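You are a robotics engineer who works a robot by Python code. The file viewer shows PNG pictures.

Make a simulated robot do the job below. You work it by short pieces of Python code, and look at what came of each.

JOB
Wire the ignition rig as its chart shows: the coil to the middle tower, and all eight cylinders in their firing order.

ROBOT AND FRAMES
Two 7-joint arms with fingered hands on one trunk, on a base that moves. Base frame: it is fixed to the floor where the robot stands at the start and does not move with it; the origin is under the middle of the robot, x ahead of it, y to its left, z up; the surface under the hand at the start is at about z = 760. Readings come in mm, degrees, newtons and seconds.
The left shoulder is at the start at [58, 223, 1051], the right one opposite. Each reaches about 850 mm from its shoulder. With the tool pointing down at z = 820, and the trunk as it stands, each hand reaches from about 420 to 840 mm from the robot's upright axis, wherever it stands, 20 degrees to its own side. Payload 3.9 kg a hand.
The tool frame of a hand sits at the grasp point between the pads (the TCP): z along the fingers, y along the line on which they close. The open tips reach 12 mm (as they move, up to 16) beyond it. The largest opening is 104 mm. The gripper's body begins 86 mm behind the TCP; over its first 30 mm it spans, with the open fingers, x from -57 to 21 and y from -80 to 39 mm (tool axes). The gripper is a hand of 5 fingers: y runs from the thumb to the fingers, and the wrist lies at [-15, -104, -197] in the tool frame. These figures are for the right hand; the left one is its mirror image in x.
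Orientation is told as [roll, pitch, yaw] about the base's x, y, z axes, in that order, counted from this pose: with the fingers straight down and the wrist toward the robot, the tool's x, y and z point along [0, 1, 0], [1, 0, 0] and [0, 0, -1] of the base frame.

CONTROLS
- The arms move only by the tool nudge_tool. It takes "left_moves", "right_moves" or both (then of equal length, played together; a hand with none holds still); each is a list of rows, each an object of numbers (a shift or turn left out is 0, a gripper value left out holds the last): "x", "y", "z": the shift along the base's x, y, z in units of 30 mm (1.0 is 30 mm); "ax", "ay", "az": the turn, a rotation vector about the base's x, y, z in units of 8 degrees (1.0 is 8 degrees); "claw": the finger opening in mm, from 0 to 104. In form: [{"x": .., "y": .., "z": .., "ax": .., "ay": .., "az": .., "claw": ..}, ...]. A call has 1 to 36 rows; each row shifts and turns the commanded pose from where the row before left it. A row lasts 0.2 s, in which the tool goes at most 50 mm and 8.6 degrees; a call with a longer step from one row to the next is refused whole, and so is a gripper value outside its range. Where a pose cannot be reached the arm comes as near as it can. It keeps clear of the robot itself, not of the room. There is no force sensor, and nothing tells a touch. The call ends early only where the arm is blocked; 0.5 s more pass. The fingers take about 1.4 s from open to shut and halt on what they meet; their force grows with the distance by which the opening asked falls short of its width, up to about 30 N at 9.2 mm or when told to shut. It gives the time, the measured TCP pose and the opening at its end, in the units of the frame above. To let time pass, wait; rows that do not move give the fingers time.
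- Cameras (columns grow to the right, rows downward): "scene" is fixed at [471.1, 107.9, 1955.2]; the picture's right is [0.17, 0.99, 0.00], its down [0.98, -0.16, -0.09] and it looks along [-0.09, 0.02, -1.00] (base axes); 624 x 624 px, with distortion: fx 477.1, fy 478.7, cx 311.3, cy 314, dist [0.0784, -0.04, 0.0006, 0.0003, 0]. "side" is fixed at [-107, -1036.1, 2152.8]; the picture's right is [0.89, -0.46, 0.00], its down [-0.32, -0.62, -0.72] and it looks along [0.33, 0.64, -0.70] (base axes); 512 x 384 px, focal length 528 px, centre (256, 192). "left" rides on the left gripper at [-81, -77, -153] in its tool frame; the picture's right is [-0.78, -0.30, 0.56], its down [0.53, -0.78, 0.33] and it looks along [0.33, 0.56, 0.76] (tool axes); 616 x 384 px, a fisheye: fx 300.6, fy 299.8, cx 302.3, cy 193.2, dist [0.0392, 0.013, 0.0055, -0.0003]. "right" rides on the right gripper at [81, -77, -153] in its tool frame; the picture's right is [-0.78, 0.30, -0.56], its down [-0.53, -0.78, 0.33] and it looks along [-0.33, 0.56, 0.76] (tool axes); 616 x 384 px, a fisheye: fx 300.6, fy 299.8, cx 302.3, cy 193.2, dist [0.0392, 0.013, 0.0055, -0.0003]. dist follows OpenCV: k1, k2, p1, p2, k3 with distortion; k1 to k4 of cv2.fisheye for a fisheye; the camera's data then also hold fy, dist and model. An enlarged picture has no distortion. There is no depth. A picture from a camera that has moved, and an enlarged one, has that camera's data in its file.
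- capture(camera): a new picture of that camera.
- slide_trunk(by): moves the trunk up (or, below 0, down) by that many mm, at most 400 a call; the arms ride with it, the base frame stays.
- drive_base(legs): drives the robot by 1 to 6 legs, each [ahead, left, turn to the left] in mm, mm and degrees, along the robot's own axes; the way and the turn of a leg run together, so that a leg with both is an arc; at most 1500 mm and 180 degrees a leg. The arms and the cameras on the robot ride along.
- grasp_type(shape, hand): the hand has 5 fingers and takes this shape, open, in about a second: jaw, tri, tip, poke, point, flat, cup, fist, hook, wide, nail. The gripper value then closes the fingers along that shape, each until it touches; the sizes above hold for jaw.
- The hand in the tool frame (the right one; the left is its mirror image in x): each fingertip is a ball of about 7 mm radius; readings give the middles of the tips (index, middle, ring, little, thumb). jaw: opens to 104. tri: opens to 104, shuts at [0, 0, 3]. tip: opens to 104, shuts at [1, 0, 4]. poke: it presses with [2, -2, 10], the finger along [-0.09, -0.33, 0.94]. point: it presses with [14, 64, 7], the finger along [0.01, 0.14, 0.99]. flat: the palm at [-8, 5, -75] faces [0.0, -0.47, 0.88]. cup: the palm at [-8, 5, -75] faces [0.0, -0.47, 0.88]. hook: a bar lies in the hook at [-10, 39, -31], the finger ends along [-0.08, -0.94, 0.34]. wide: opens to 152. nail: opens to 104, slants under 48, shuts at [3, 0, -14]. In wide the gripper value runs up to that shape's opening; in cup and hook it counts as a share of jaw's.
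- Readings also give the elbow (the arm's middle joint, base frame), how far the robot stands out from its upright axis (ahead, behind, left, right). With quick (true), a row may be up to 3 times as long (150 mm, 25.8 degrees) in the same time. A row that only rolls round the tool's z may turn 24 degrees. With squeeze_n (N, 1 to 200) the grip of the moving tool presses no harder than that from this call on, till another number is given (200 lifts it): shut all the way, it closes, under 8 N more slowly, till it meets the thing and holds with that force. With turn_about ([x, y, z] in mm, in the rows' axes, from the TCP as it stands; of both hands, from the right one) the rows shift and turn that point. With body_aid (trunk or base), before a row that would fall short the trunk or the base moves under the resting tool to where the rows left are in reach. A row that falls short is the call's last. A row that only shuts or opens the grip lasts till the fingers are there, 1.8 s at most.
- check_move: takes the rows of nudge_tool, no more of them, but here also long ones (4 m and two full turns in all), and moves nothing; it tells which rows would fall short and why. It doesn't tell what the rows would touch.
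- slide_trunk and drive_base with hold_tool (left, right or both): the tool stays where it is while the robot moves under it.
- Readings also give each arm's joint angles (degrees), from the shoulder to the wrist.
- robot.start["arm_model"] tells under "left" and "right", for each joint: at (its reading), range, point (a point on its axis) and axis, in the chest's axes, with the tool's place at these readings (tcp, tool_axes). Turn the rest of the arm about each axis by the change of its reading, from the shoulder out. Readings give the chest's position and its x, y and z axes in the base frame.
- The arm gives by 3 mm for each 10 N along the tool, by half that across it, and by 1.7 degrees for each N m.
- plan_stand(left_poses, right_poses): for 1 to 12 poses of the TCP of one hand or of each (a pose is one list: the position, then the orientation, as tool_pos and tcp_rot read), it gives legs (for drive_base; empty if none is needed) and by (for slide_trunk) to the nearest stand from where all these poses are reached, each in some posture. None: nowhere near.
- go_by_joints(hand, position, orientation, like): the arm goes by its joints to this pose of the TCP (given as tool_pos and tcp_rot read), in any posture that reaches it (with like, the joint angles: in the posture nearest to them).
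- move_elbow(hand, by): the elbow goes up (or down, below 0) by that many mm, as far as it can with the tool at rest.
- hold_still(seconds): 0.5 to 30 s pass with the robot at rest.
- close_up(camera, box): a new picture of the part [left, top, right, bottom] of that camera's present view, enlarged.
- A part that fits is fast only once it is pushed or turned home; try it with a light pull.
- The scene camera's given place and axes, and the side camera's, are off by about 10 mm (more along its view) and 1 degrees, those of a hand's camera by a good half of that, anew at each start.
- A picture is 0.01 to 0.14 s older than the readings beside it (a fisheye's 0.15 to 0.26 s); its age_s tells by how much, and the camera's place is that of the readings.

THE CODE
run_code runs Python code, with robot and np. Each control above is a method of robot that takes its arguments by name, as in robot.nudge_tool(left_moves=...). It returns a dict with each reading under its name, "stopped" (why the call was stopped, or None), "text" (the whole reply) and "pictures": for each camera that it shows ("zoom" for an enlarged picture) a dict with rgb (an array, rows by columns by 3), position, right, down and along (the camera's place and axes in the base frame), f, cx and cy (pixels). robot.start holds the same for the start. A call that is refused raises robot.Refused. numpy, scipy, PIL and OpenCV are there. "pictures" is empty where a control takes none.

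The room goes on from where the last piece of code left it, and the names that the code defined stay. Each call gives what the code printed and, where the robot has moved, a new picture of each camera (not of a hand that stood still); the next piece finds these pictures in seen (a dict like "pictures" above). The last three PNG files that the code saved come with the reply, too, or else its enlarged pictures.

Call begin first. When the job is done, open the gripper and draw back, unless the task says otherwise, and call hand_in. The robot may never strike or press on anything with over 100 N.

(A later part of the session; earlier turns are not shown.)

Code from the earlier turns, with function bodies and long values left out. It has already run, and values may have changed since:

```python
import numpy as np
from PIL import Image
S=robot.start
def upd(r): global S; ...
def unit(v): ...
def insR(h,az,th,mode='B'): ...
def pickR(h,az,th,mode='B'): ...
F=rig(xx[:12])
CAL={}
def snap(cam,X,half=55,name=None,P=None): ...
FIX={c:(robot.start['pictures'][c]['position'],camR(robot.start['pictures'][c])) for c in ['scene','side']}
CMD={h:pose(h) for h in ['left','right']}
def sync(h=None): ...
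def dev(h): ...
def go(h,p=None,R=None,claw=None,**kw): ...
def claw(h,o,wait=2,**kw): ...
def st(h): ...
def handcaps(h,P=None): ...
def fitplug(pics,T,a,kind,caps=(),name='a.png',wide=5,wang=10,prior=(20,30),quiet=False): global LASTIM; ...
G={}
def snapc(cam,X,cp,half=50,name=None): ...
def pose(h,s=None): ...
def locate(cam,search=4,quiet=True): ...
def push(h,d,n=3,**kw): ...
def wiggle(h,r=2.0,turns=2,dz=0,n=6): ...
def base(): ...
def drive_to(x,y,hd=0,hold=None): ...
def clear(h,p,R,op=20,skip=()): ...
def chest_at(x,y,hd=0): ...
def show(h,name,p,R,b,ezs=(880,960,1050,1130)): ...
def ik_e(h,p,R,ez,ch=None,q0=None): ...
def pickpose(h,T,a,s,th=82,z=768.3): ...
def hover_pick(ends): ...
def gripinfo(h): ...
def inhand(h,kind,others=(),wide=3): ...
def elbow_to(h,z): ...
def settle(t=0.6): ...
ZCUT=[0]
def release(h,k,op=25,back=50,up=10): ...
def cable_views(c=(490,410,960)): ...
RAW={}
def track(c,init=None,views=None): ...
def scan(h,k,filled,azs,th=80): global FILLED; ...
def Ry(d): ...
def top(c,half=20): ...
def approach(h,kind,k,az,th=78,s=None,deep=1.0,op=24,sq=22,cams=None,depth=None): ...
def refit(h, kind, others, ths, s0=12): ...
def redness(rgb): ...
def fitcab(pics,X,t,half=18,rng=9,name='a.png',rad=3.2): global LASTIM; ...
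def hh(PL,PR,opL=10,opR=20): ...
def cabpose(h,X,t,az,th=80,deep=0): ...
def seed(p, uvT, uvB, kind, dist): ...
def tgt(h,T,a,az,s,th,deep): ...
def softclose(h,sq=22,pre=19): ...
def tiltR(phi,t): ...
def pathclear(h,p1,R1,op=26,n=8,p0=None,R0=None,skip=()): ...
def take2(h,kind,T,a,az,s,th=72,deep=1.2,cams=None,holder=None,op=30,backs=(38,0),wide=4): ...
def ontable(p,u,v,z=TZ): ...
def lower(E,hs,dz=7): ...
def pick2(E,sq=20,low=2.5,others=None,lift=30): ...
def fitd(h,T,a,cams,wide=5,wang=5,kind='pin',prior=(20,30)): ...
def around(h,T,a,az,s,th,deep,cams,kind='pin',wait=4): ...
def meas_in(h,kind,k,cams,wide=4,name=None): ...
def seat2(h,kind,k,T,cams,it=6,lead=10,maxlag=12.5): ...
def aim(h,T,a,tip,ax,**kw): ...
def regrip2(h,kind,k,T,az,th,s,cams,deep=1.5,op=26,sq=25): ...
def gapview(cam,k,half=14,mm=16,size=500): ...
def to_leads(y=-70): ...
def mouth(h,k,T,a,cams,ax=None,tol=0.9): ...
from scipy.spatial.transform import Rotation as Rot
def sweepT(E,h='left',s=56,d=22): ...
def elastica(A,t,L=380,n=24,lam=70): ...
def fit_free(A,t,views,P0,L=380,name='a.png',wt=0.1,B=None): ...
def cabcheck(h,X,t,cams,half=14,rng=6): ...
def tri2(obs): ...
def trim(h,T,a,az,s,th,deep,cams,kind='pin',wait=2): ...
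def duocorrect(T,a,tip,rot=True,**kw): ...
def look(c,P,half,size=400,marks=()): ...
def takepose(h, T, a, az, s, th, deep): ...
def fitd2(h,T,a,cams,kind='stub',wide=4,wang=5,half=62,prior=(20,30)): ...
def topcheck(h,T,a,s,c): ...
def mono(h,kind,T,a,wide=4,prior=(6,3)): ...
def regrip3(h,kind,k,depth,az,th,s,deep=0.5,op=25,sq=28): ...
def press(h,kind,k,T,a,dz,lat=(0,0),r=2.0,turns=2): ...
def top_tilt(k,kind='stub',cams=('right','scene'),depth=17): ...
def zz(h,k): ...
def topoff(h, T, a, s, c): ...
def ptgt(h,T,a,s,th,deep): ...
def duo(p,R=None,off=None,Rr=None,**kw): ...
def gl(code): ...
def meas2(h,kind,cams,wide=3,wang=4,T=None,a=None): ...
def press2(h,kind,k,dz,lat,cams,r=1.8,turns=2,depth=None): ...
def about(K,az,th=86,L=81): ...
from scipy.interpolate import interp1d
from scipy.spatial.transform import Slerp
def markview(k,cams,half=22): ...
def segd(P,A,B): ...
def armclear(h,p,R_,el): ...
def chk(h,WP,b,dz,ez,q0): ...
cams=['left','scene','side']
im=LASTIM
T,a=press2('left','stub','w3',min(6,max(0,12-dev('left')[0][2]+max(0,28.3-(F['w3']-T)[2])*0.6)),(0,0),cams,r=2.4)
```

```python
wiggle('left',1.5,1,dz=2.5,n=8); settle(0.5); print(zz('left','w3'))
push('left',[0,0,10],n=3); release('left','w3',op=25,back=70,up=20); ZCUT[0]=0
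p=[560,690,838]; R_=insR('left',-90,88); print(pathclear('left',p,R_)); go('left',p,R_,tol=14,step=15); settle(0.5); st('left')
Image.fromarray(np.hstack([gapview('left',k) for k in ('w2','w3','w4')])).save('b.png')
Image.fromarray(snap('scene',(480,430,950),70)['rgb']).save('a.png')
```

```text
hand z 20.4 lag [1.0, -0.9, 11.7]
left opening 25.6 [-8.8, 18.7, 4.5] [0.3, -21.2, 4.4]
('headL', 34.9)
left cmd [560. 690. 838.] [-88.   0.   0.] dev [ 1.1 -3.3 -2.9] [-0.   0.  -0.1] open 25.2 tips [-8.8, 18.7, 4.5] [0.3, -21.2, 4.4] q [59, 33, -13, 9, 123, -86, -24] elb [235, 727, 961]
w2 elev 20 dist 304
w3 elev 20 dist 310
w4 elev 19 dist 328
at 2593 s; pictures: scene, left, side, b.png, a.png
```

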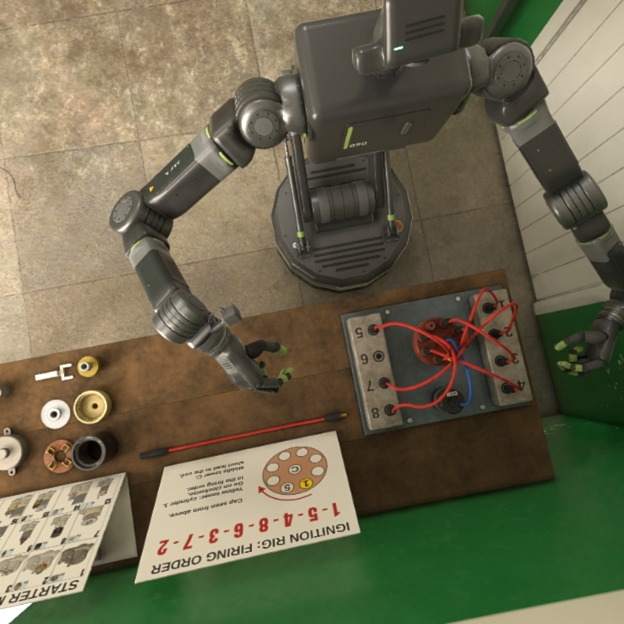

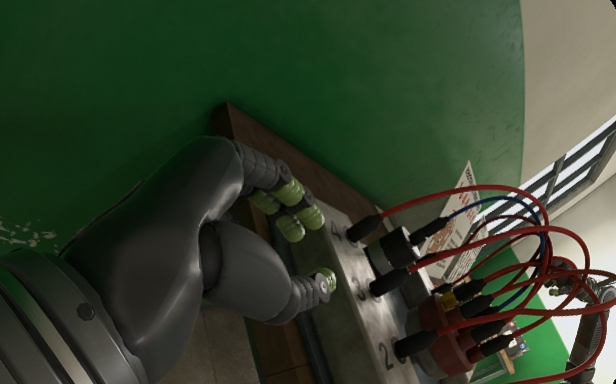

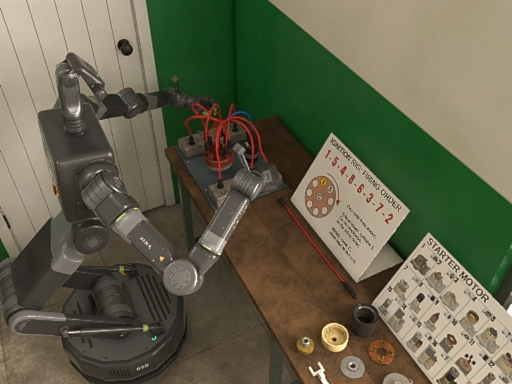

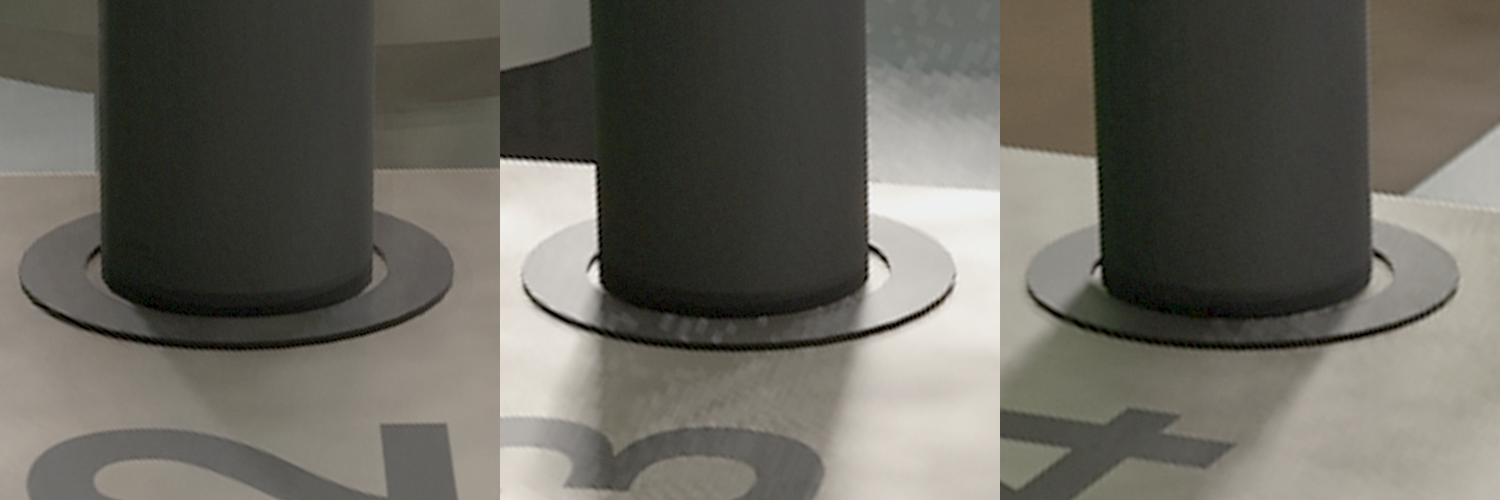

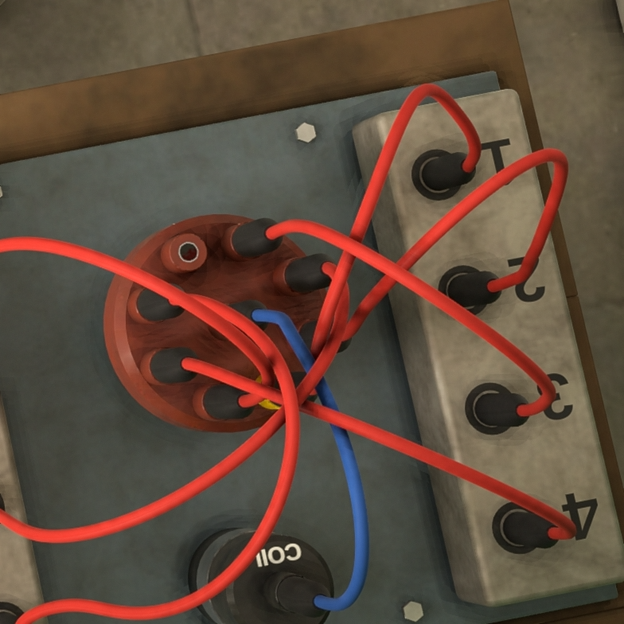

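```python
go('left',(500,690,930),insR('left',-90,70),tol=14,step=20); go('left',(450,640,1130),insR('left',-90,50),tol=14,step=25); st('left')
V=cable_views()
def initc(pts):
    P=np.array(pts,float); s_=np.r_[0,np.cumsum(np.linalg.norm(np.diff(P,axis=0),axis=1))]; return interp1d(s_,P,axis=0)(np.linspace(0,s_[-1],25))
track(1,initc([(514,430,910),(505,425,965),(475,440,1005),(435,465,1000),(400,500,965),(400,530,915),(419,553,856)]),V); im1=Image.open('a.png').copy()
track(2,RAW[2],V)
track(3,initc([(436,430,910),(436,428,960),(452,440,1010),(485,475,1030),(525,520,990),(545,548,925),(547,553,856)]),V); im1.save('b.png')
print(S['stands out'])
R_=insR('left',27,92); p=np.array([433,396,890.])
for b in [(-20,-60,28),(-40,-60,30),(-60,-40,30),(-60,0,30),(-100,0,30),(-60,40,35),(-100,60,35)]: show('left',b,p,R_,b,ezs=(820,860))
```

```text
left cmd [ 450.  640. 1130.] [-50.   0.   0.] dev [-2.6 -0.8 -4.2] [-0.1 -0.   0.2] open 25.1 tips [-8.8, 18.7, 4.5] [0.3, -21.2, 4.4] q [59, 68, -16, 98, 104, -76, 42] elb [116, 853, 1049]
[[514, 430, 910], [508, 406, 955], [497, 420, 990], [457, 443, 1005], [411, 459, 1010], [387, 488, 981], [390, 516, 943], [407, 541, 904], [419, 553, 856]] 327
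[[491, 452, 910], [461, 457, 952], [465, 459, 999], [447, 471, 1032], [431, 511, 1029], [432, 539, 993], [452, 548, 952], [473, 552, 906], [483, 554, 856]] 609
[[436, 429, 910], [435, 423, 955], [442, 422, 1001], [469, 444, 1029], [500, 479, 1023], [522, 508, 991], [534, 529, 947], [543, 543, 903], [547, 554, 856]] 221
[553.0, 403.0, 594.0, 582.0]
left (-20, -60, 28) [29, 12, -39, 92, -64, -76, 169] e0 m3 el[11, 266, 820] | [34, 17, -47, 92, -58, -82, 172] e1 m0 el[16, 297, 837]
left (-40, -60, 30) [21, -20, -4, 85, -96, -41, 164] e0 m3 el[29, 99, 820] | [36, 11, -46, 85, -61, -78, 172] e0 m0 el[11, 277, 837]
left (-60, -40, 30) [24, -16, -13, 80, -92, -50, 166] e0 m6 el[14, 143, 820] | [37, 6, -45, 81, -63, -77, 172] e0 m0 el[10, 276, 838]
left (-60, 0, 30) [22, -19, -17, 81, -95, -54, 167] e0 m4 el[10, 164, 820] | [37, 4, -50, 81, -64, -83, 172] e0 m0 el[18, 304, 838]
left (-100, 0, 30) [32, -14, -26, 70, -87, -63, 171] e0 m1 el[4, 209, 836] | [29, -23, -12, 70, -101, -53, 172] e0 m0 el[8, 161, 843]
left (-60, 40, 35) [26, -16, -35, 76, -87, -67, 169] e0 m3 el[6, 230, 824] | [37, -5, -53, 76, -69, -83, 172] e0 m0 el[17, 303, 838]
left (-100, 60, 35) [32, -22, -33, 65, -90, -68, 172] e4 m0 el[1, 236, 848] | [32, -22, -33, 65, -90, -67, 172] e4 m0 el[2, 234, 849]
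at 2597 s; pictures: scene, left, side, a.png, b.png
```

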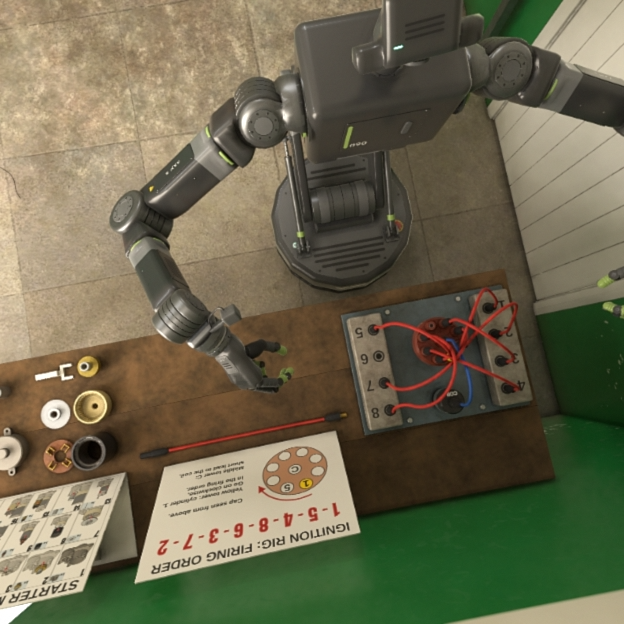

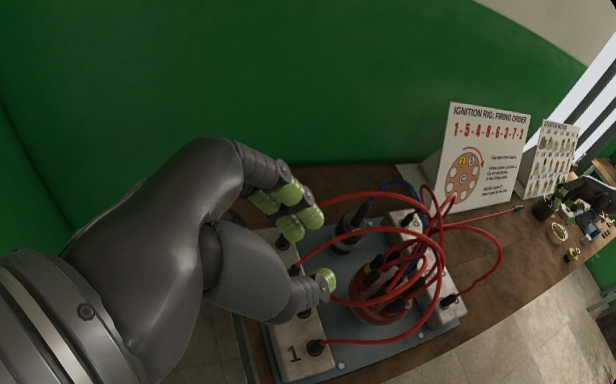

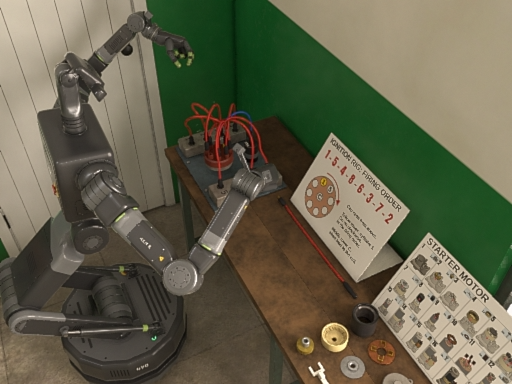

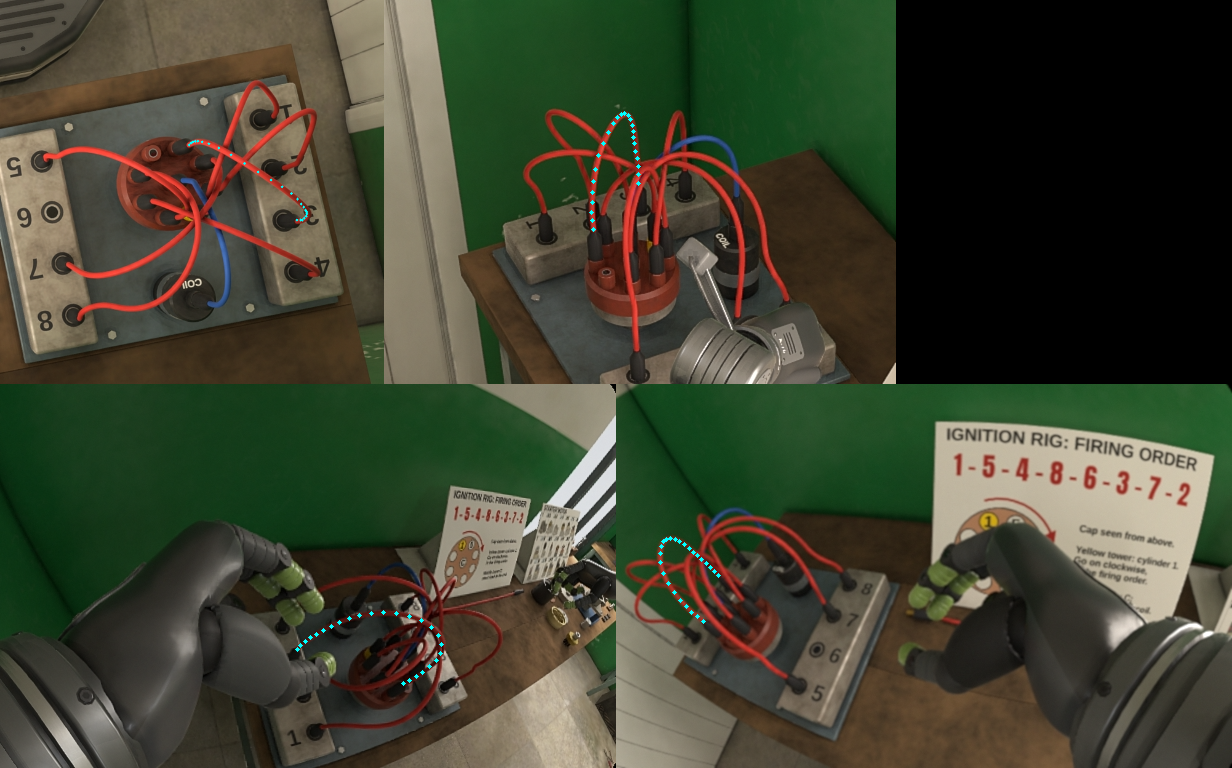

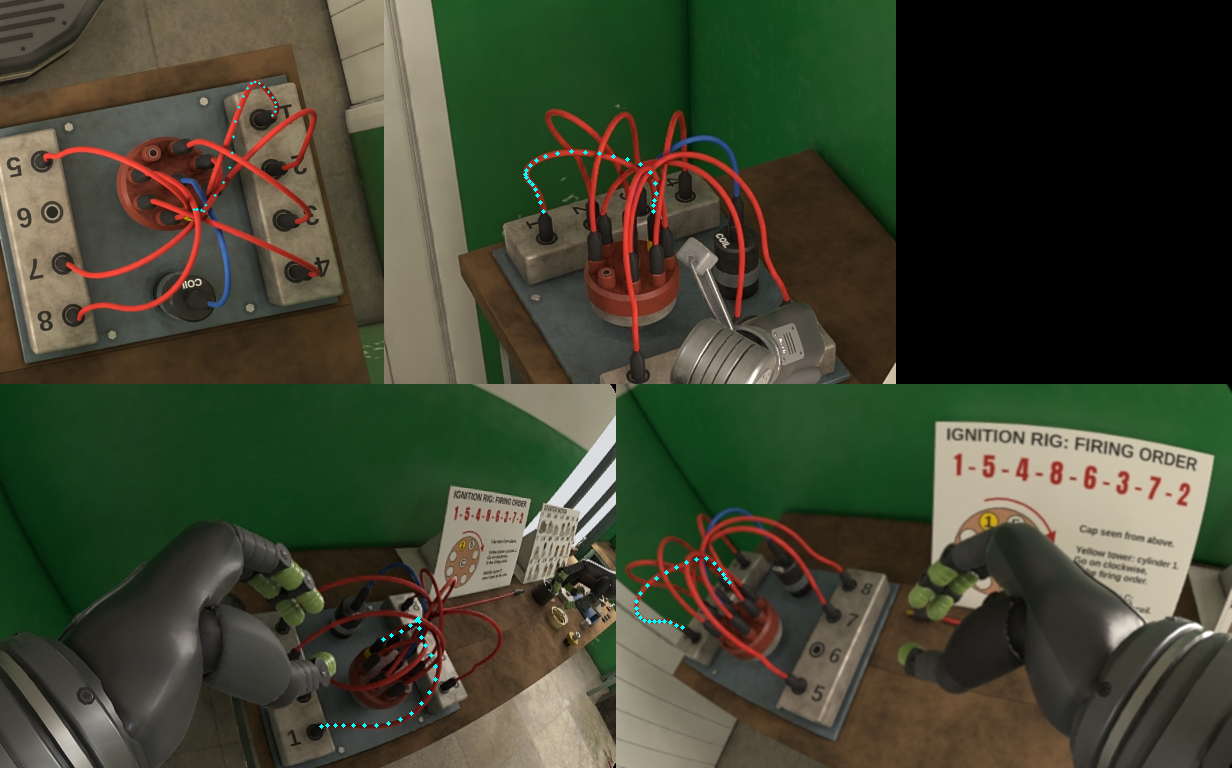

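```python
for th in (84,92):
  R_=insR('left',26,th); p=np.array([433,396,890.])
  for b in [(-20,-60,28),(-40,-40,30)]:
    for dz in (-60,-120):
        cp,cR=chest_at(*b); out=[]
        for ez in (730,770,810):
            q,e,m,el=ik_e('left',p,R_,ez,(cp+[0,0,dz],cR),q0=[25,20,-35,100,-60,-75,160]); out.append('%s e%.0f m%.0f %s'%(np.round(q).astype(int).tolist(),e,m,np.round(el).astype(int).tolist()))
        print(th,b,dz,' | '.join(out))
scan('left','t6',[],range(195,222,3),th=88)
print(S['trunk travel left (down, up)'],S['chest position'],S['chest axes'])
```

```text
84 (-20, -60, 28) -60 [25, -6, -17, 102, -64, -63, 136] e0 m17 [39, 171, 749] | [33, 11, -34, 102, -53, -80, 147] e0 m25 [31, 271, 770] | [43, 21, -50, 102, -42, -92, 157] e0 m15 [36, 334, 810]
84 (-20, -60, 28) -120 [39, 11, -34, 107, -48, -86, 139] e0 m29 [57, 285, 730] | [48, 21, -47, 107, -38, -96, 150] e0 m19 [57, 344, 770] | [57, 27, -59, 107, -30, -102, 159] e0 m13 [60, 379, 810]
84 (-40, -40, 30) -60 [28, -9, -21, 97, -67, -64, 139] e0 m14 [32, 184, 758] | [34, 3, -34, 97, -57, -78, 146] e0 m26 [28, 257, 770] | [45, 15, -51, 97, -44, -91, 157] e0 m15 [34, 331, 810]
84 (-40, -40, 30) -120 [40, 3, -34, 101, -52, -83, 139] e0 m26 [53, 271, 730] | [50, 14, -49, 101, -41, -95, 150] e0 m20 [54, 339, 770] | [59, 20, -61, 101, -31, -101, 158] e0 m14 [59, 377, 810]
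92 (-20, -60, 28) -60 [23, -6, -17, 100, -72, -57, 149] e0 m17 [29, 170, 745] | [32, 13, -38, 100, -59, -78, 159] e0 m13 [22, 279, 770] | [42, 22, -53, 100, -48, -89, 167] e0 m5 [31, 338, 810]
92 (-20, -60, 28) -120 [39, 14, -38, 105, -53, -83, 151] e0 m21 [45, 297, 730] | [48, 23, -51, 105, -44, -93, 160] e0 m12 [48, 350, 770] | [57, 28, -63, 105, -36, -100, 168] e0 m4 [55, 382, 810]
92 (-40, -40, 30) -60 [26, -8, -22, 94, -75, -59, 152] e0 m15 [23, 183, 754] | [34, 6, -38, 94, -63, -76, 159] e0 m13 [20, 269, 770] | [45, 16, -55, 94, -50, -89, 167] e0 m5 [30, 335, 810]
92 (-40, -40, 30) -120 [40, 7, -39, 99, -56, -81, 151] e0 m21 [42, 288, 730] | [50, 16, -53, 99, -46, -92, 160] e0 m12 [47, 347, 770] | [59, 21, -65, 99, -37, -99, 168] e0 m4 [54, 381, 810]
left t6 [] 195:t3 0/cab3 5 | 198:t3 1/cab3 6 | 201:t3 1/cab3 6 | 204:t3 2/cab3 7 | 207:t3 2/cab3 7 | 210:t8 2/cab3 8 | 213:t8 2/cab8 8 | 216:t8 1/cab8 7 | 219:t8 0/cab5 4
[-230.0, 162.0] [-39.2, 328.4, 1113.1] [[0.9953, -0.0007, -0.0966], [0.0007, 1.0, 0.0], [0.0966, -0.0001, 0.9953]]
at 2597 s; pictures: none, as the robot has not moved
```

```python
to_leads(y=-60)
go('left',[470,143,990],pickR('left',90,82),tol=14)
r=upd(robot.slide_trunk(by=-50)); print(r['stopped']); sync(); st('left'); st('right')
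show('left','pick',(608,143,770),pickR('left',90,84),base(),ezs=(950,1020))
print(clear('left',*pickpose('left',np.array([608.,173,769]),np.array([0,1.,0]),33,84),op=26))
E=hover_pick({'left':('pin',np.array([608.,171,769]),np.array([0,1.,0]),33)}); print(E,armclear('left',*pose('left'),S['left_elbow']))
```

```text
base [-24.2 -65.2  -0.5]
None
left cmd [469.6 141.7 941. ] [ 7.8 -0.1 -0.1] dev [-0. -0. -0.] [-0. -0. -0.] open 25.1 tips [-8.8, 18.7, 4.5] [0.3, -21.2, 4.4] q [73, 40, -40, 122, 46, -115, 48] elb [275, 352, 956]
right cmd [ 427.4 -253.5  979.4] [45.  -0.3 -0.5] dev [-0. -0. -0.] [-0. -0. -0.] open 27.3 tips [8.8, 20.4, 4.0] [-0.2, -20.4, 2.0] q [46, 62, -14, 127, 82, -69, 64] elb [138, -578, 940]
left pick [75, 38, -69, 88, 40, -73, 48] e0 m42 el[281, 342, 950] | [92, 40, -95, 88, 50, -63, 59] e0 m52 el[294, 350, 1020]
[('table', -0.9), ('chart', 19.1), ('headR', 45.6), ('w8', 78.8)]
left plug [606.3 171.9 769.6] [0.039, 0.992, -0.12] -> on table [606.5 172.3 769. ] [-0.002, 1.0, 0.0]
left cmd [608.5 137.5 831.9] [ 8.  0. -0.] dev [3.4 1.8 0.9] [ 0.3  0.1 -0.2] open 26.1 tips [-8.0, 20.1, 3.9] [0.3, -21.2, 4.4] q [73, 33, -54, 90, 36, -87, 39] elb [296, 321, 944]
{'left': ('pin', array([606.5, 172.3, 769. ]), array([-0.,  1.,  0.]), 33)} 19.337465944146842
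at 2609 s; pictures: scene, right, left, side, a.png
```

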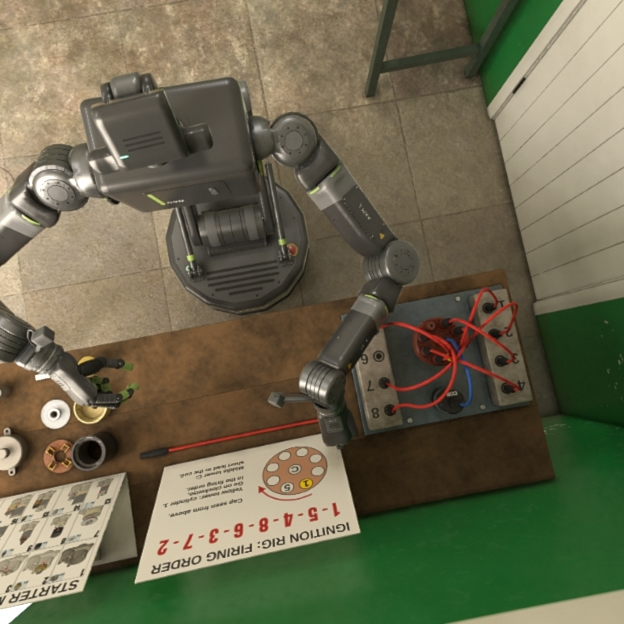

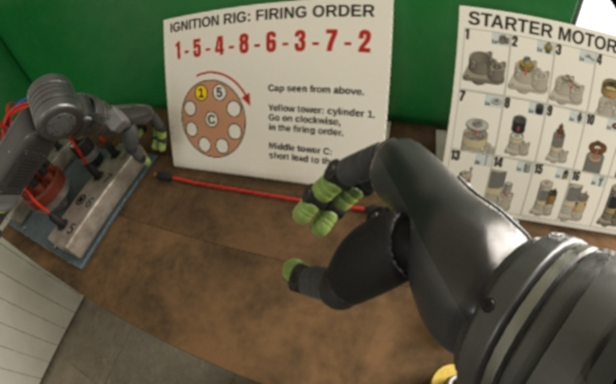

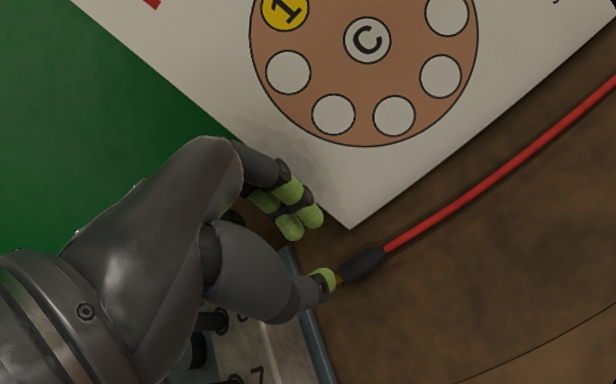

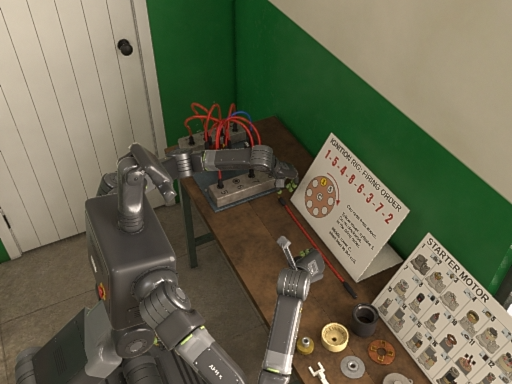

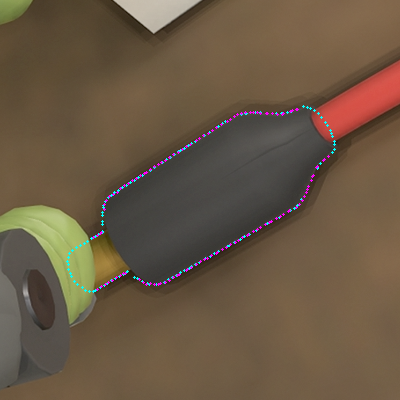

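```python
k_,T,a,s_=E['left']
pick2({'left':('pin',T-[0,0.5,0],a,32,84)},sq=18,lift=30); print(armclear('left',*pose('left'),S['left_elbow']))
```

```text
left cmd [604.9 138.3 769.4] [ 6.  -0.   0.1] dev [3.  1.2 3.5] [ 0.4 -0.4 -0.2] open 24.6 tips [-9.0, 19.3, 3.6] [0.3, -21.2, 4.4] q [66, 34, -55, 90, 32, -79, 41] elb [273, 325, 912]
    s=31.9 out=0.3 side=-0.3 theta=84
left cmd [604.9 138.3 799.4] [ 6.  -0.   0.1] dev [1.9 2.  0.6] [ 0.5  0.1 -0.2] open 11.3 tips [-8.9, 12.5, 4.2] [0.0, -13.6, 3.0] q [68, 34, -53, 90, 35, -83, 40] elb [281, 326, 923]
  in hand left [32.9 -0.6  8.8] [0.984, 0.033, 0.176] s=33.3 out=-0.7 side=-0.7 theta=80
18.009712712918137
at 2617 s; pictures: scene, left, side, a.png
```

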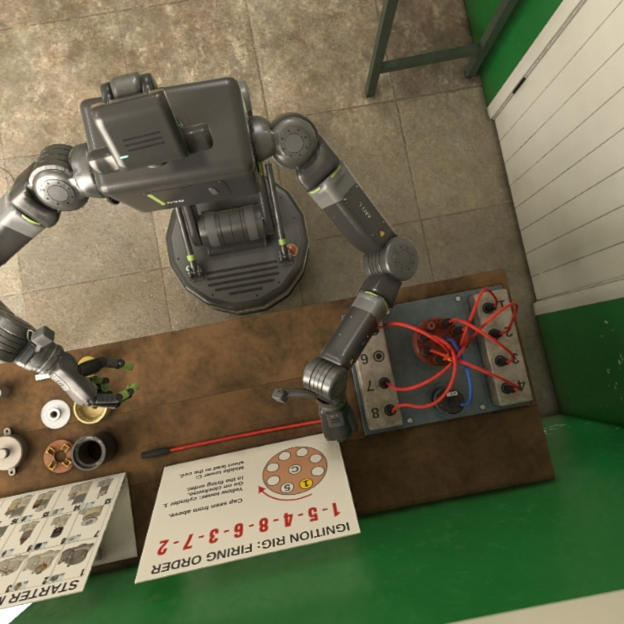

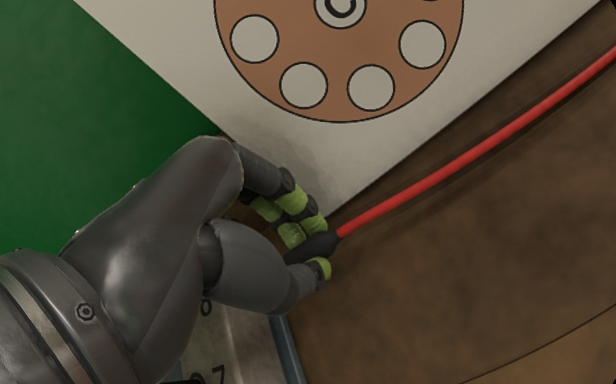

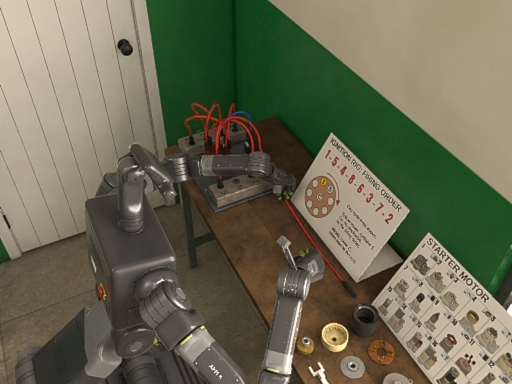

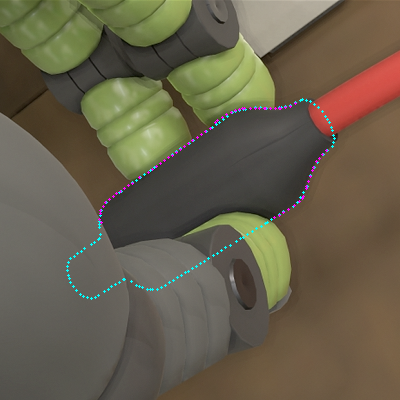

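```python
go('left',(520,130,850),None,tol=14,step=20); go('left',(445,115,875),pickR('left',90,84),tol=14,step=20); st('left')
drive_to(-35,-55,28); st('left'); st('right')
inhand('left','pin'); Image.fromarray(LASTIM).save('a.png')
R1=CMD['left'][1]; R2=insR('left',28,84); sl=Slerp([0,1],Rot.from_matrix([R1,R2]))
p1=CMD['left'][0]; p2=F['t6']+[0,0,48]-75*np.array([np.cos(np.radians(28)),np.sin(np.radians(28)),0])
steps=[(0.25,900),(0.5,860),(0.75,820),(1.0,790)]
for f,ez in steps:
    p=p1+(p2-p1)*np.sqrt(f); R_=sl(f).as_matrix(); print(p,clear('left',p,R_,op=10)[:2]); show('left',f,p,R_,base(),ezs=(ez,))
```

```text
left cmd [445. 115. 875.] [ 6.  0. -0.] dev [3.2 1.4 0.2] [ 0.5 -0.  -0.1] open 10.9 tips [-8.9, 12.5, 4.2] [1.3, -13.2, 3.2] q [71, 44, -52, 128, 44, -107, 59] elb [259, 372, 945]
base [-37.8 -57.7  28. ]
left cmd [290.7 329.3 874.9] [ 6.5 -0.  28.5] dev [-0. -0. -0.] [-0. -0. -0.] open 10.9 tips [-8.9, 12.5, 4.2] [1.3, -13.2, 3.2] q [71, 44, -52, 128, 44, -107, 59] elb [4, 460, 946]
right cmd [448.7  -7.6 977.8] [45.   0.  28.2] dev [-0. -0. -0.] [-0. -0. -0.] open 27.3 tips [8.8, 20.4, 4.0] [-0.2, -20.4, 2.0] q [46, 62, -14, 127, 82, -69, 64] elb [352, -427, 940]
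  in hand left [32.9  0.3  8.4] [0.984, 0.059, 0.171] s=33.3 out=-0.9 side=-0.7 theta=80
[330.4 345.7 896.7] [('t6', 90.1), ('cap', 92.7)]
left 0.25 [59, 42, -42, 130, 24, -100, 75] e0 m14 el[-15, 442, 900]
[346.9 352.5 905.7] [('t6', 79.6), ('t8', 85.0)]
left 0.5 [49, 39, -43, 133, -1, -97, 99] e0 m11 el[-29, 420, 860]
[359.5 357.7 912.6] [('t6', 74.4), ('cab5', 76.0)]
left 0.75 [43, 31, -48, 129, -28, -98, 124] e0 m15 el[-17, 381, 820]
[370.2 362.1 918.4] [('cab5', 56.6), ('t8', 66.7)]
left 1.0 [40, 19, -49, 117, -50, -102, 148] e0 m13 el[16, 325, 790]
at 2623 s; pictures: scene, right, left, side, a.png
```

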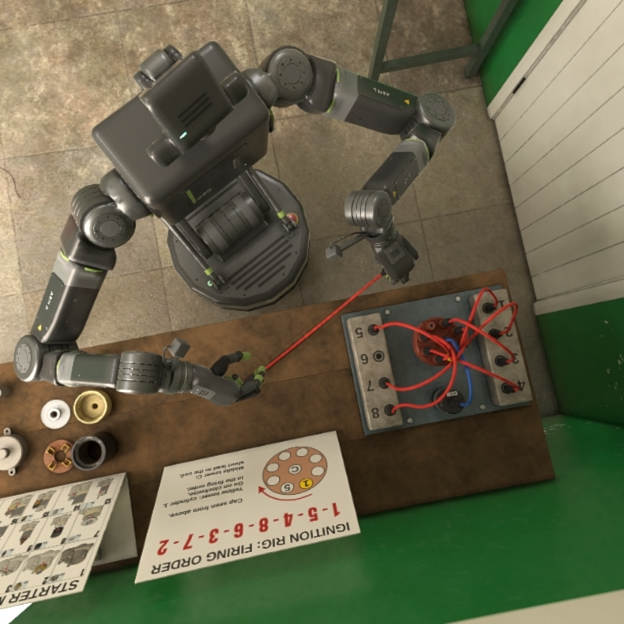

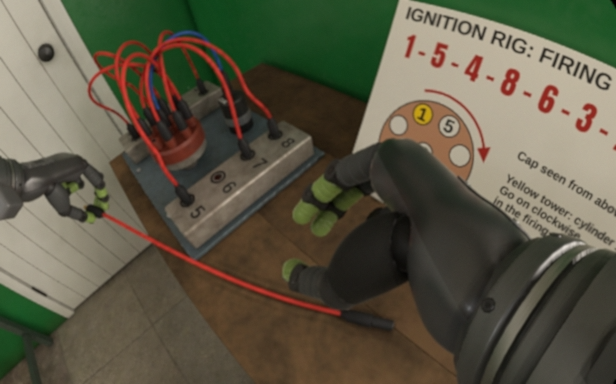

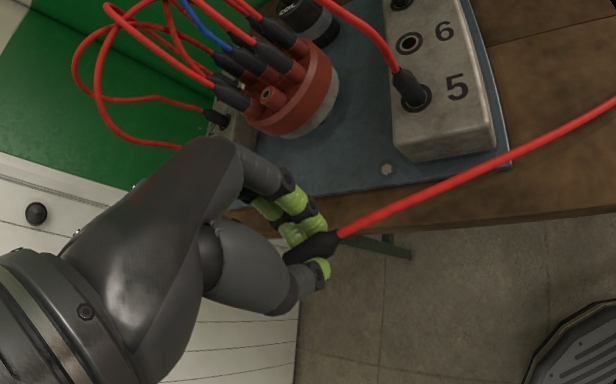

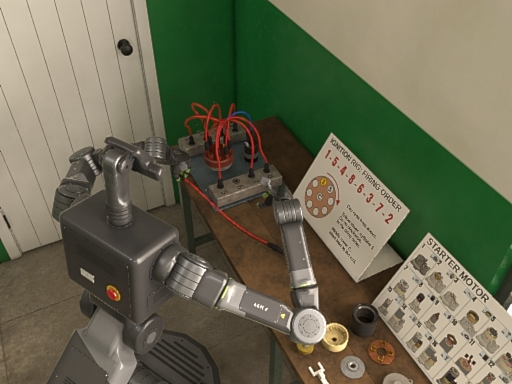

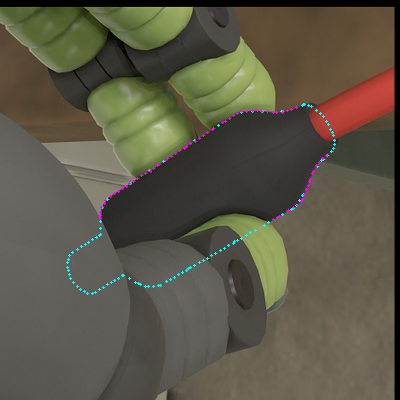

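```python
for f,ez in steps:
    p=p1+(p2-p1)*np.sqrt(f); go('left',p,sl(f).as_matrix(),tol=14,step=20,dstep=7); elbow_to('left',ez)
st('left')
show('right','obs',(545,120,925),insR('right',100,68),base(),ezs=(900,960,1000))
go('right',(545,120,925),insR('right',100,68),tol=14); settle(0.5); st('right')
if S['right_elbow'][2]<930: elbow_to('right',950)
T,a=meas2('left','pin',['left','right','scene'],wide=4,wang=7); print(T,np.round(a,2).tolist(),gripinfo('left')); Image.fromarray(LASTIM).save('a.png')
```

```text
left elbow [-14.8, 441.7, 897.5] [  58.   42.  -42.  131.   24. -101.   75.]
left elbow [13.5, 322.2, 785.9] [  39.   18.  -48.  118.  -51. -101.  146.]
left cmd [370.2 362.1 918.4] [-84.   0. 118.] dev [-1.3 -1.3  0.5] [ 0.1  0.  -0.2] open 10.3 tips [-9.6, 12.2, 4.3] [-0.8, -13.3, 2.2] q [39, 18, -48, 118, -51, -101, 146] elb [14, 322, 786]
right obs [53, 49, -43, 111, 45, -38, 97] e0 m33 el[377, -358, 900] | [69, 56, -64, 111, 38, -29, 115] e0 m24 el[395, -375, 960] | [82, 58, -81, 111, 30, -24, 130] e0 m19 el[404, -378, 1000]
right cmd [545. 120. 925.] [68.  0. 10.] dev [ 1.2 -0.9 -0.6] [-0.2 -0.   0.2] open 27.3 tips [8.8, 20.4, 4.0] [-0.2, -20.4, 2.0] q [42, 35, -22, 111, 47, -50, 80] elb [347, -316, 837]
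right elbow [391.3, -373.3, 950.1] [ 65.  55. -59. 111.  40. -30. 111.]
tip [369.1 360.8 882.6] axis [-0.124, -0.029, -0.992] n [(54, 71), (109, 121), (67, 101)] med 0.14 inl 0.71
[369.1 360.8 882.6] [-0.12, -0.03, -0.99] s=35.8 out=1.0 side=-0.3 theta=91
at 2636 s; pictures: scene, right, left, side, a.png
```

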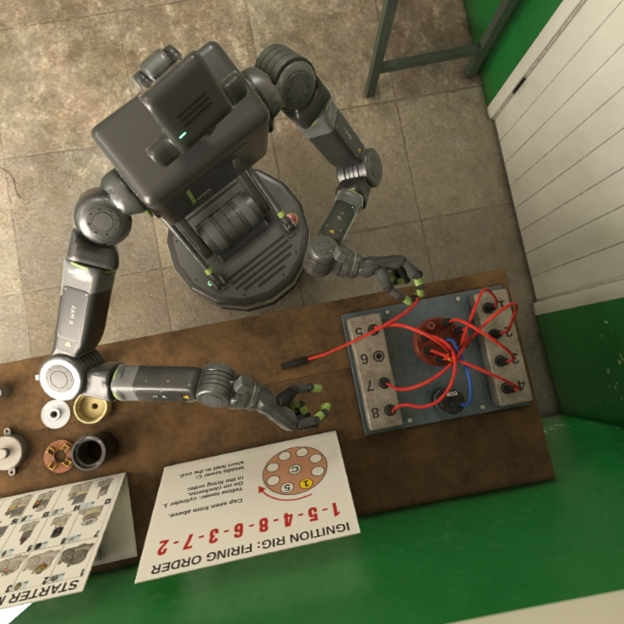

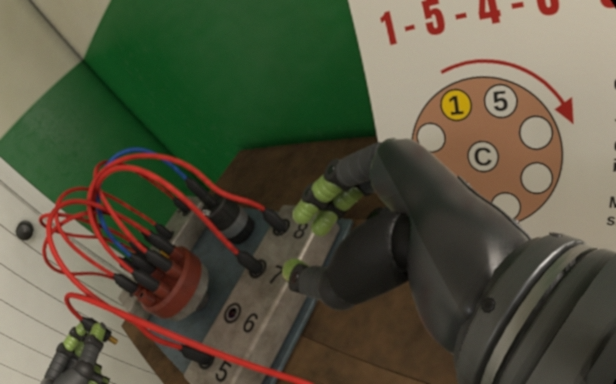

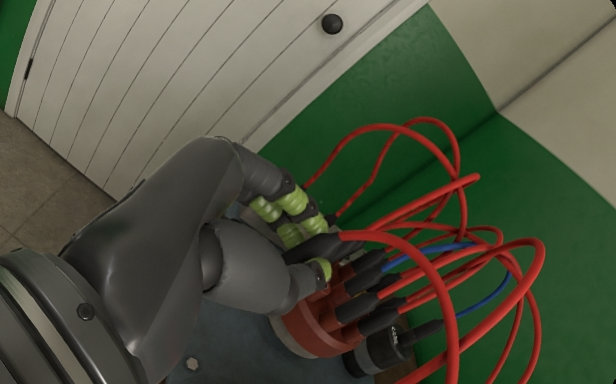

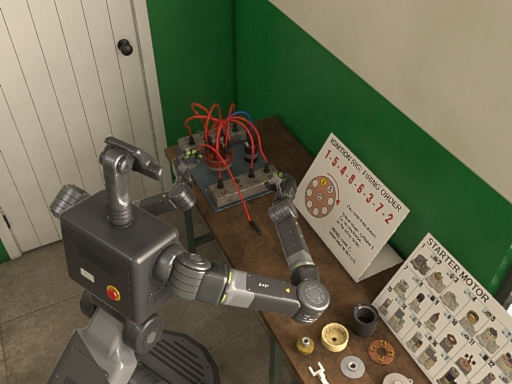

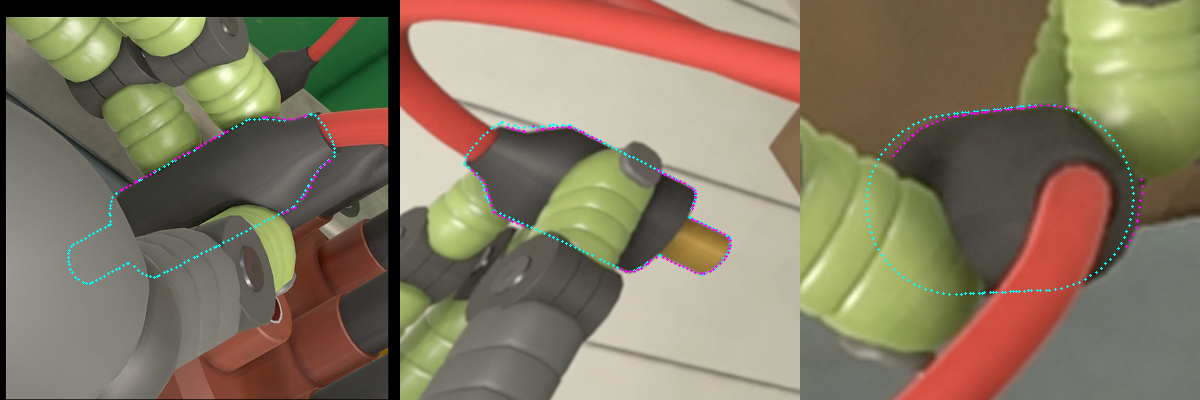

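```python
R_=insR('left',28,90); T0,a0=G['left']; print(R_@a0)
u=np.array([np.cos(np.radians(28)),np.sin(np.radians(28)),0])
p=F['t6']+[0,0,13]-R_@T0-dev('left')[0]-2.0*u; print(p,clear('left',p,R_,op=10,skip=('t6',)),clear('left',p-[0,0,28],R_,op=10,skip=('t6',)))
go('left',p-32*u,R_,tol=14,step=15,dstep=5); settle(0.5)
cams=['right','scene','side']
T,a=meas2('left','pin',['left']+cams,wide=4,wang=6); e=T-F['t6']; print(e,np.round(a,2).tolist(),gripinfo('left')); im=LASTIM
go('left',CMD['left'][0]+[0,0,10]-e,None,tol=14,step=8); settle(0.5); st('left')
T,a=meas2('left','pin',cams,wide=4,wang=6); print(T-F['t6'],np.round(a,2).tolist(),gripinfo('left')); Image.fromarray(LASTIM).save('a.png'); Image.fromarray(im).save('c.png'); Image.fromarray(markview('t6',['right','side'],14)).save('b.png')
```

```text
[-0.  0. -1.]
[432.3 395.8 919. ] [('t3', 5.5), ('t8', 7.4), ('cab3', 9.1), ('cab8', 10.9)] [('t8', 4.9), ('t3', 5.5), ('cab3', 14.0), ('cab8', 18.2)]
tip [406.8 384.7 884.4] axis [0.011, 0.063, -0.998] n [(29, 77), (45, 117), (89, 106), (68, 80)] med 0.1 inl 0.7
[-29.6 -12.6  14. ] [0.01, 0.06, -1.0] s=34.1 out=1.5 side=0.7 theta=88
left cmd [433.6 393.4 915. ] [-90.   0. 118.] dev [-2.1 -2.7  0.8] [ 0.  -0.1 -0.2] open 10.5 tips [-8.9, 12.7, 4.0] [0.4, -12.3, 2.5] q [43, 14, -45, 102, -54, -89, 156] elb [44, 311, 791]
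tip [438.6 396.4 881.3] axis [0.07, 0.125, -0.99] n [(109, 115), (22, 148), (89, 104)] med 0.16 inl 0.76
[ 2.2 -1.  10.9] [0.07, 0.12, -0.99] s=35.0 out=1.1 side=-0.0 theta=83
at 2645 s; pictures: scene, left, side, a.png, c.png, b.png
```

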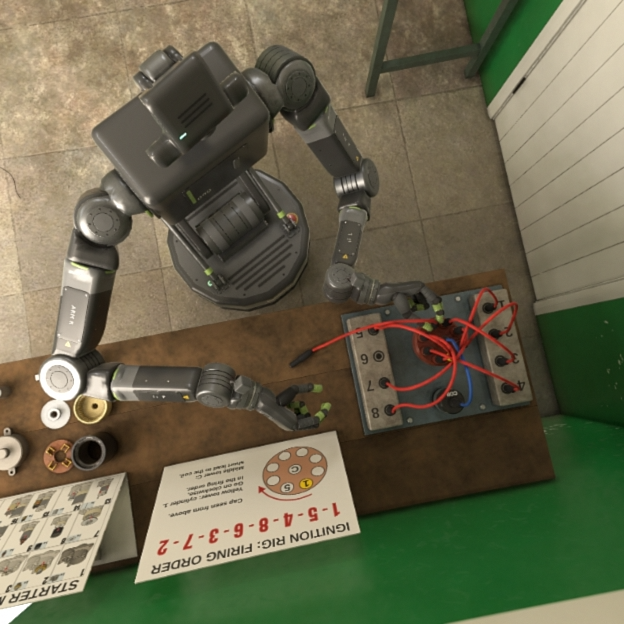

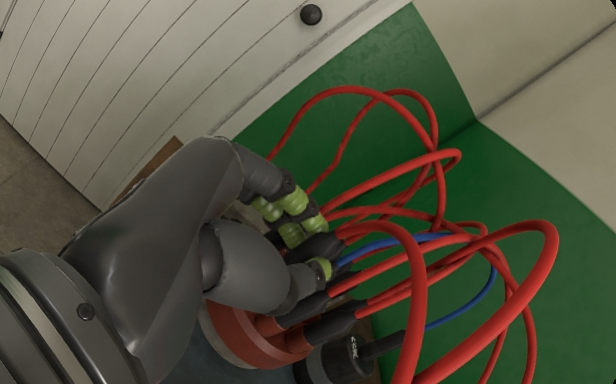

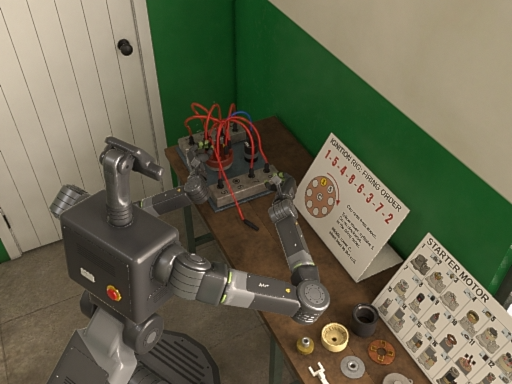

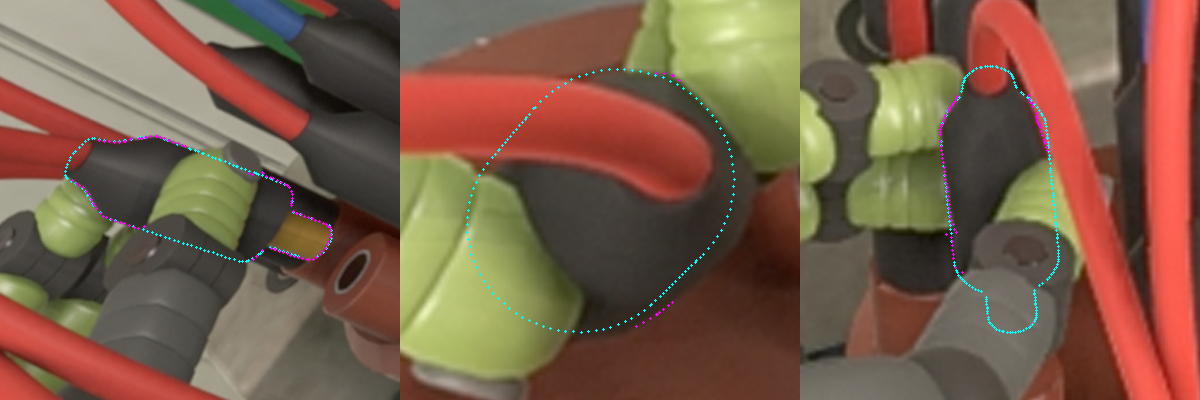

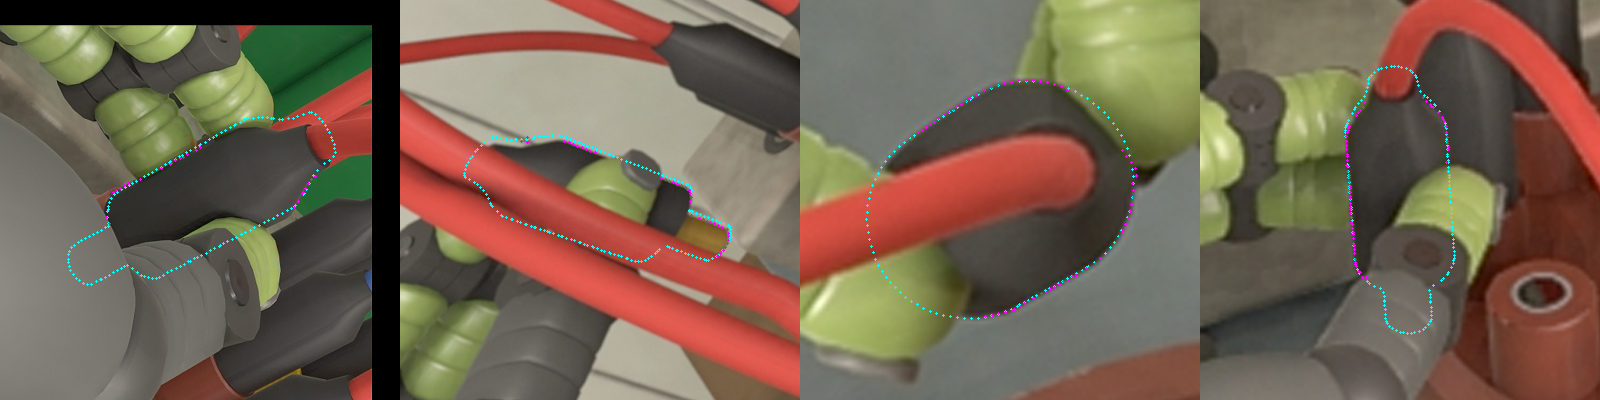

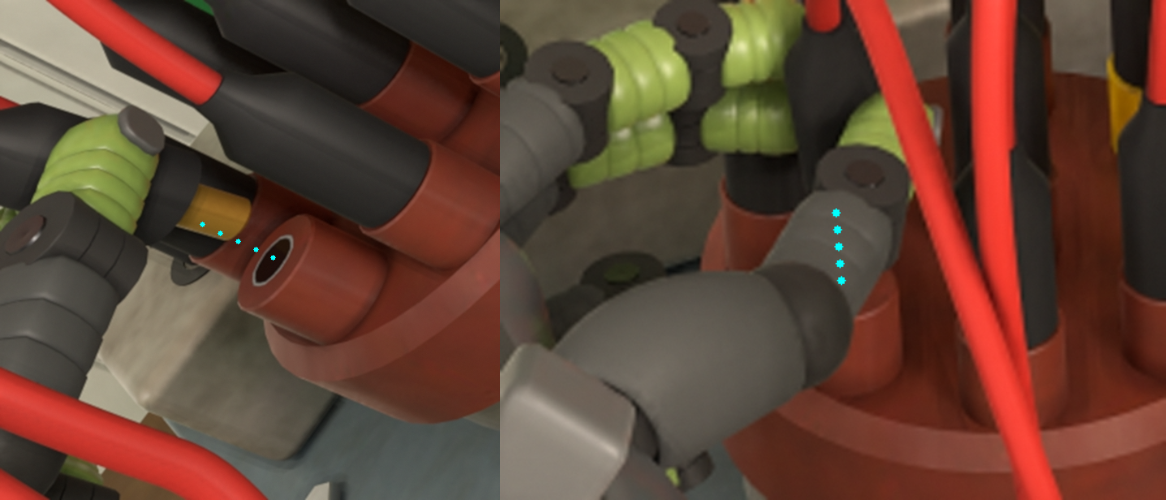

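```python
P=pose('left'); c=T-a*27
cps={k:(locate(k,3) if k in CAL else FIX[k]) for k in ['right','scene','side','left']}
pics=[snapc(k,c,cps[k],43 if k=='side' else 52) for k in ['right','scene','side']]
ims=[]
for dy,ay in [(1.5,0.05),(0,0.0),(3,0.1)]:
    T1,a1=fitplug(pics,T+[0,dy,-0.4*dy],unit([0.07,ay,-1]),'pin',caps=handcaps('left',P),name=None,wide=3,wang=3); print(T1-F['t6']); ims.append(LASTIM)
Image.fromarray(np.vstack(ims)).save('a.png')
g=G['left']; Tm,am=mono('left','pin',T,a); print('mono',Tm-F['t6'],np.round(am,3).tolist(),gripinfo('left')); G['left']=g; Image.fromarray(LASTIM).save('b.png')
```

```text
tip [441.5 397.9 881.3] axis [0.159, 0.162, -0.974] n [(104, 122), (20, 110), (65, 95)] med 0.15 inl 0.78
[ 5.1  0.5 10.9]
tip [441.3 398.9 881.4] axis [0.154, 0.184, -0.971] n [(108, 119), (33, 110), (67, 94)] med 0.14 inl 0.72
[ 4.9  1.6 11. ]
tip [441.3 398.9 881.4] axis [0.154, 0.184, -0.971] n [(107, 119), (37, 111), (67, 96)] med 0.15 inl 0.7
[ 4.9  1.5 11. ]
mono [ 6.1 -1.4 13.9] [0.255, 0.204, -0.945] s=32.6 out=-1.9 side=-1.5 theta=71
at 2651 s; pictures: a.png, b.png
```

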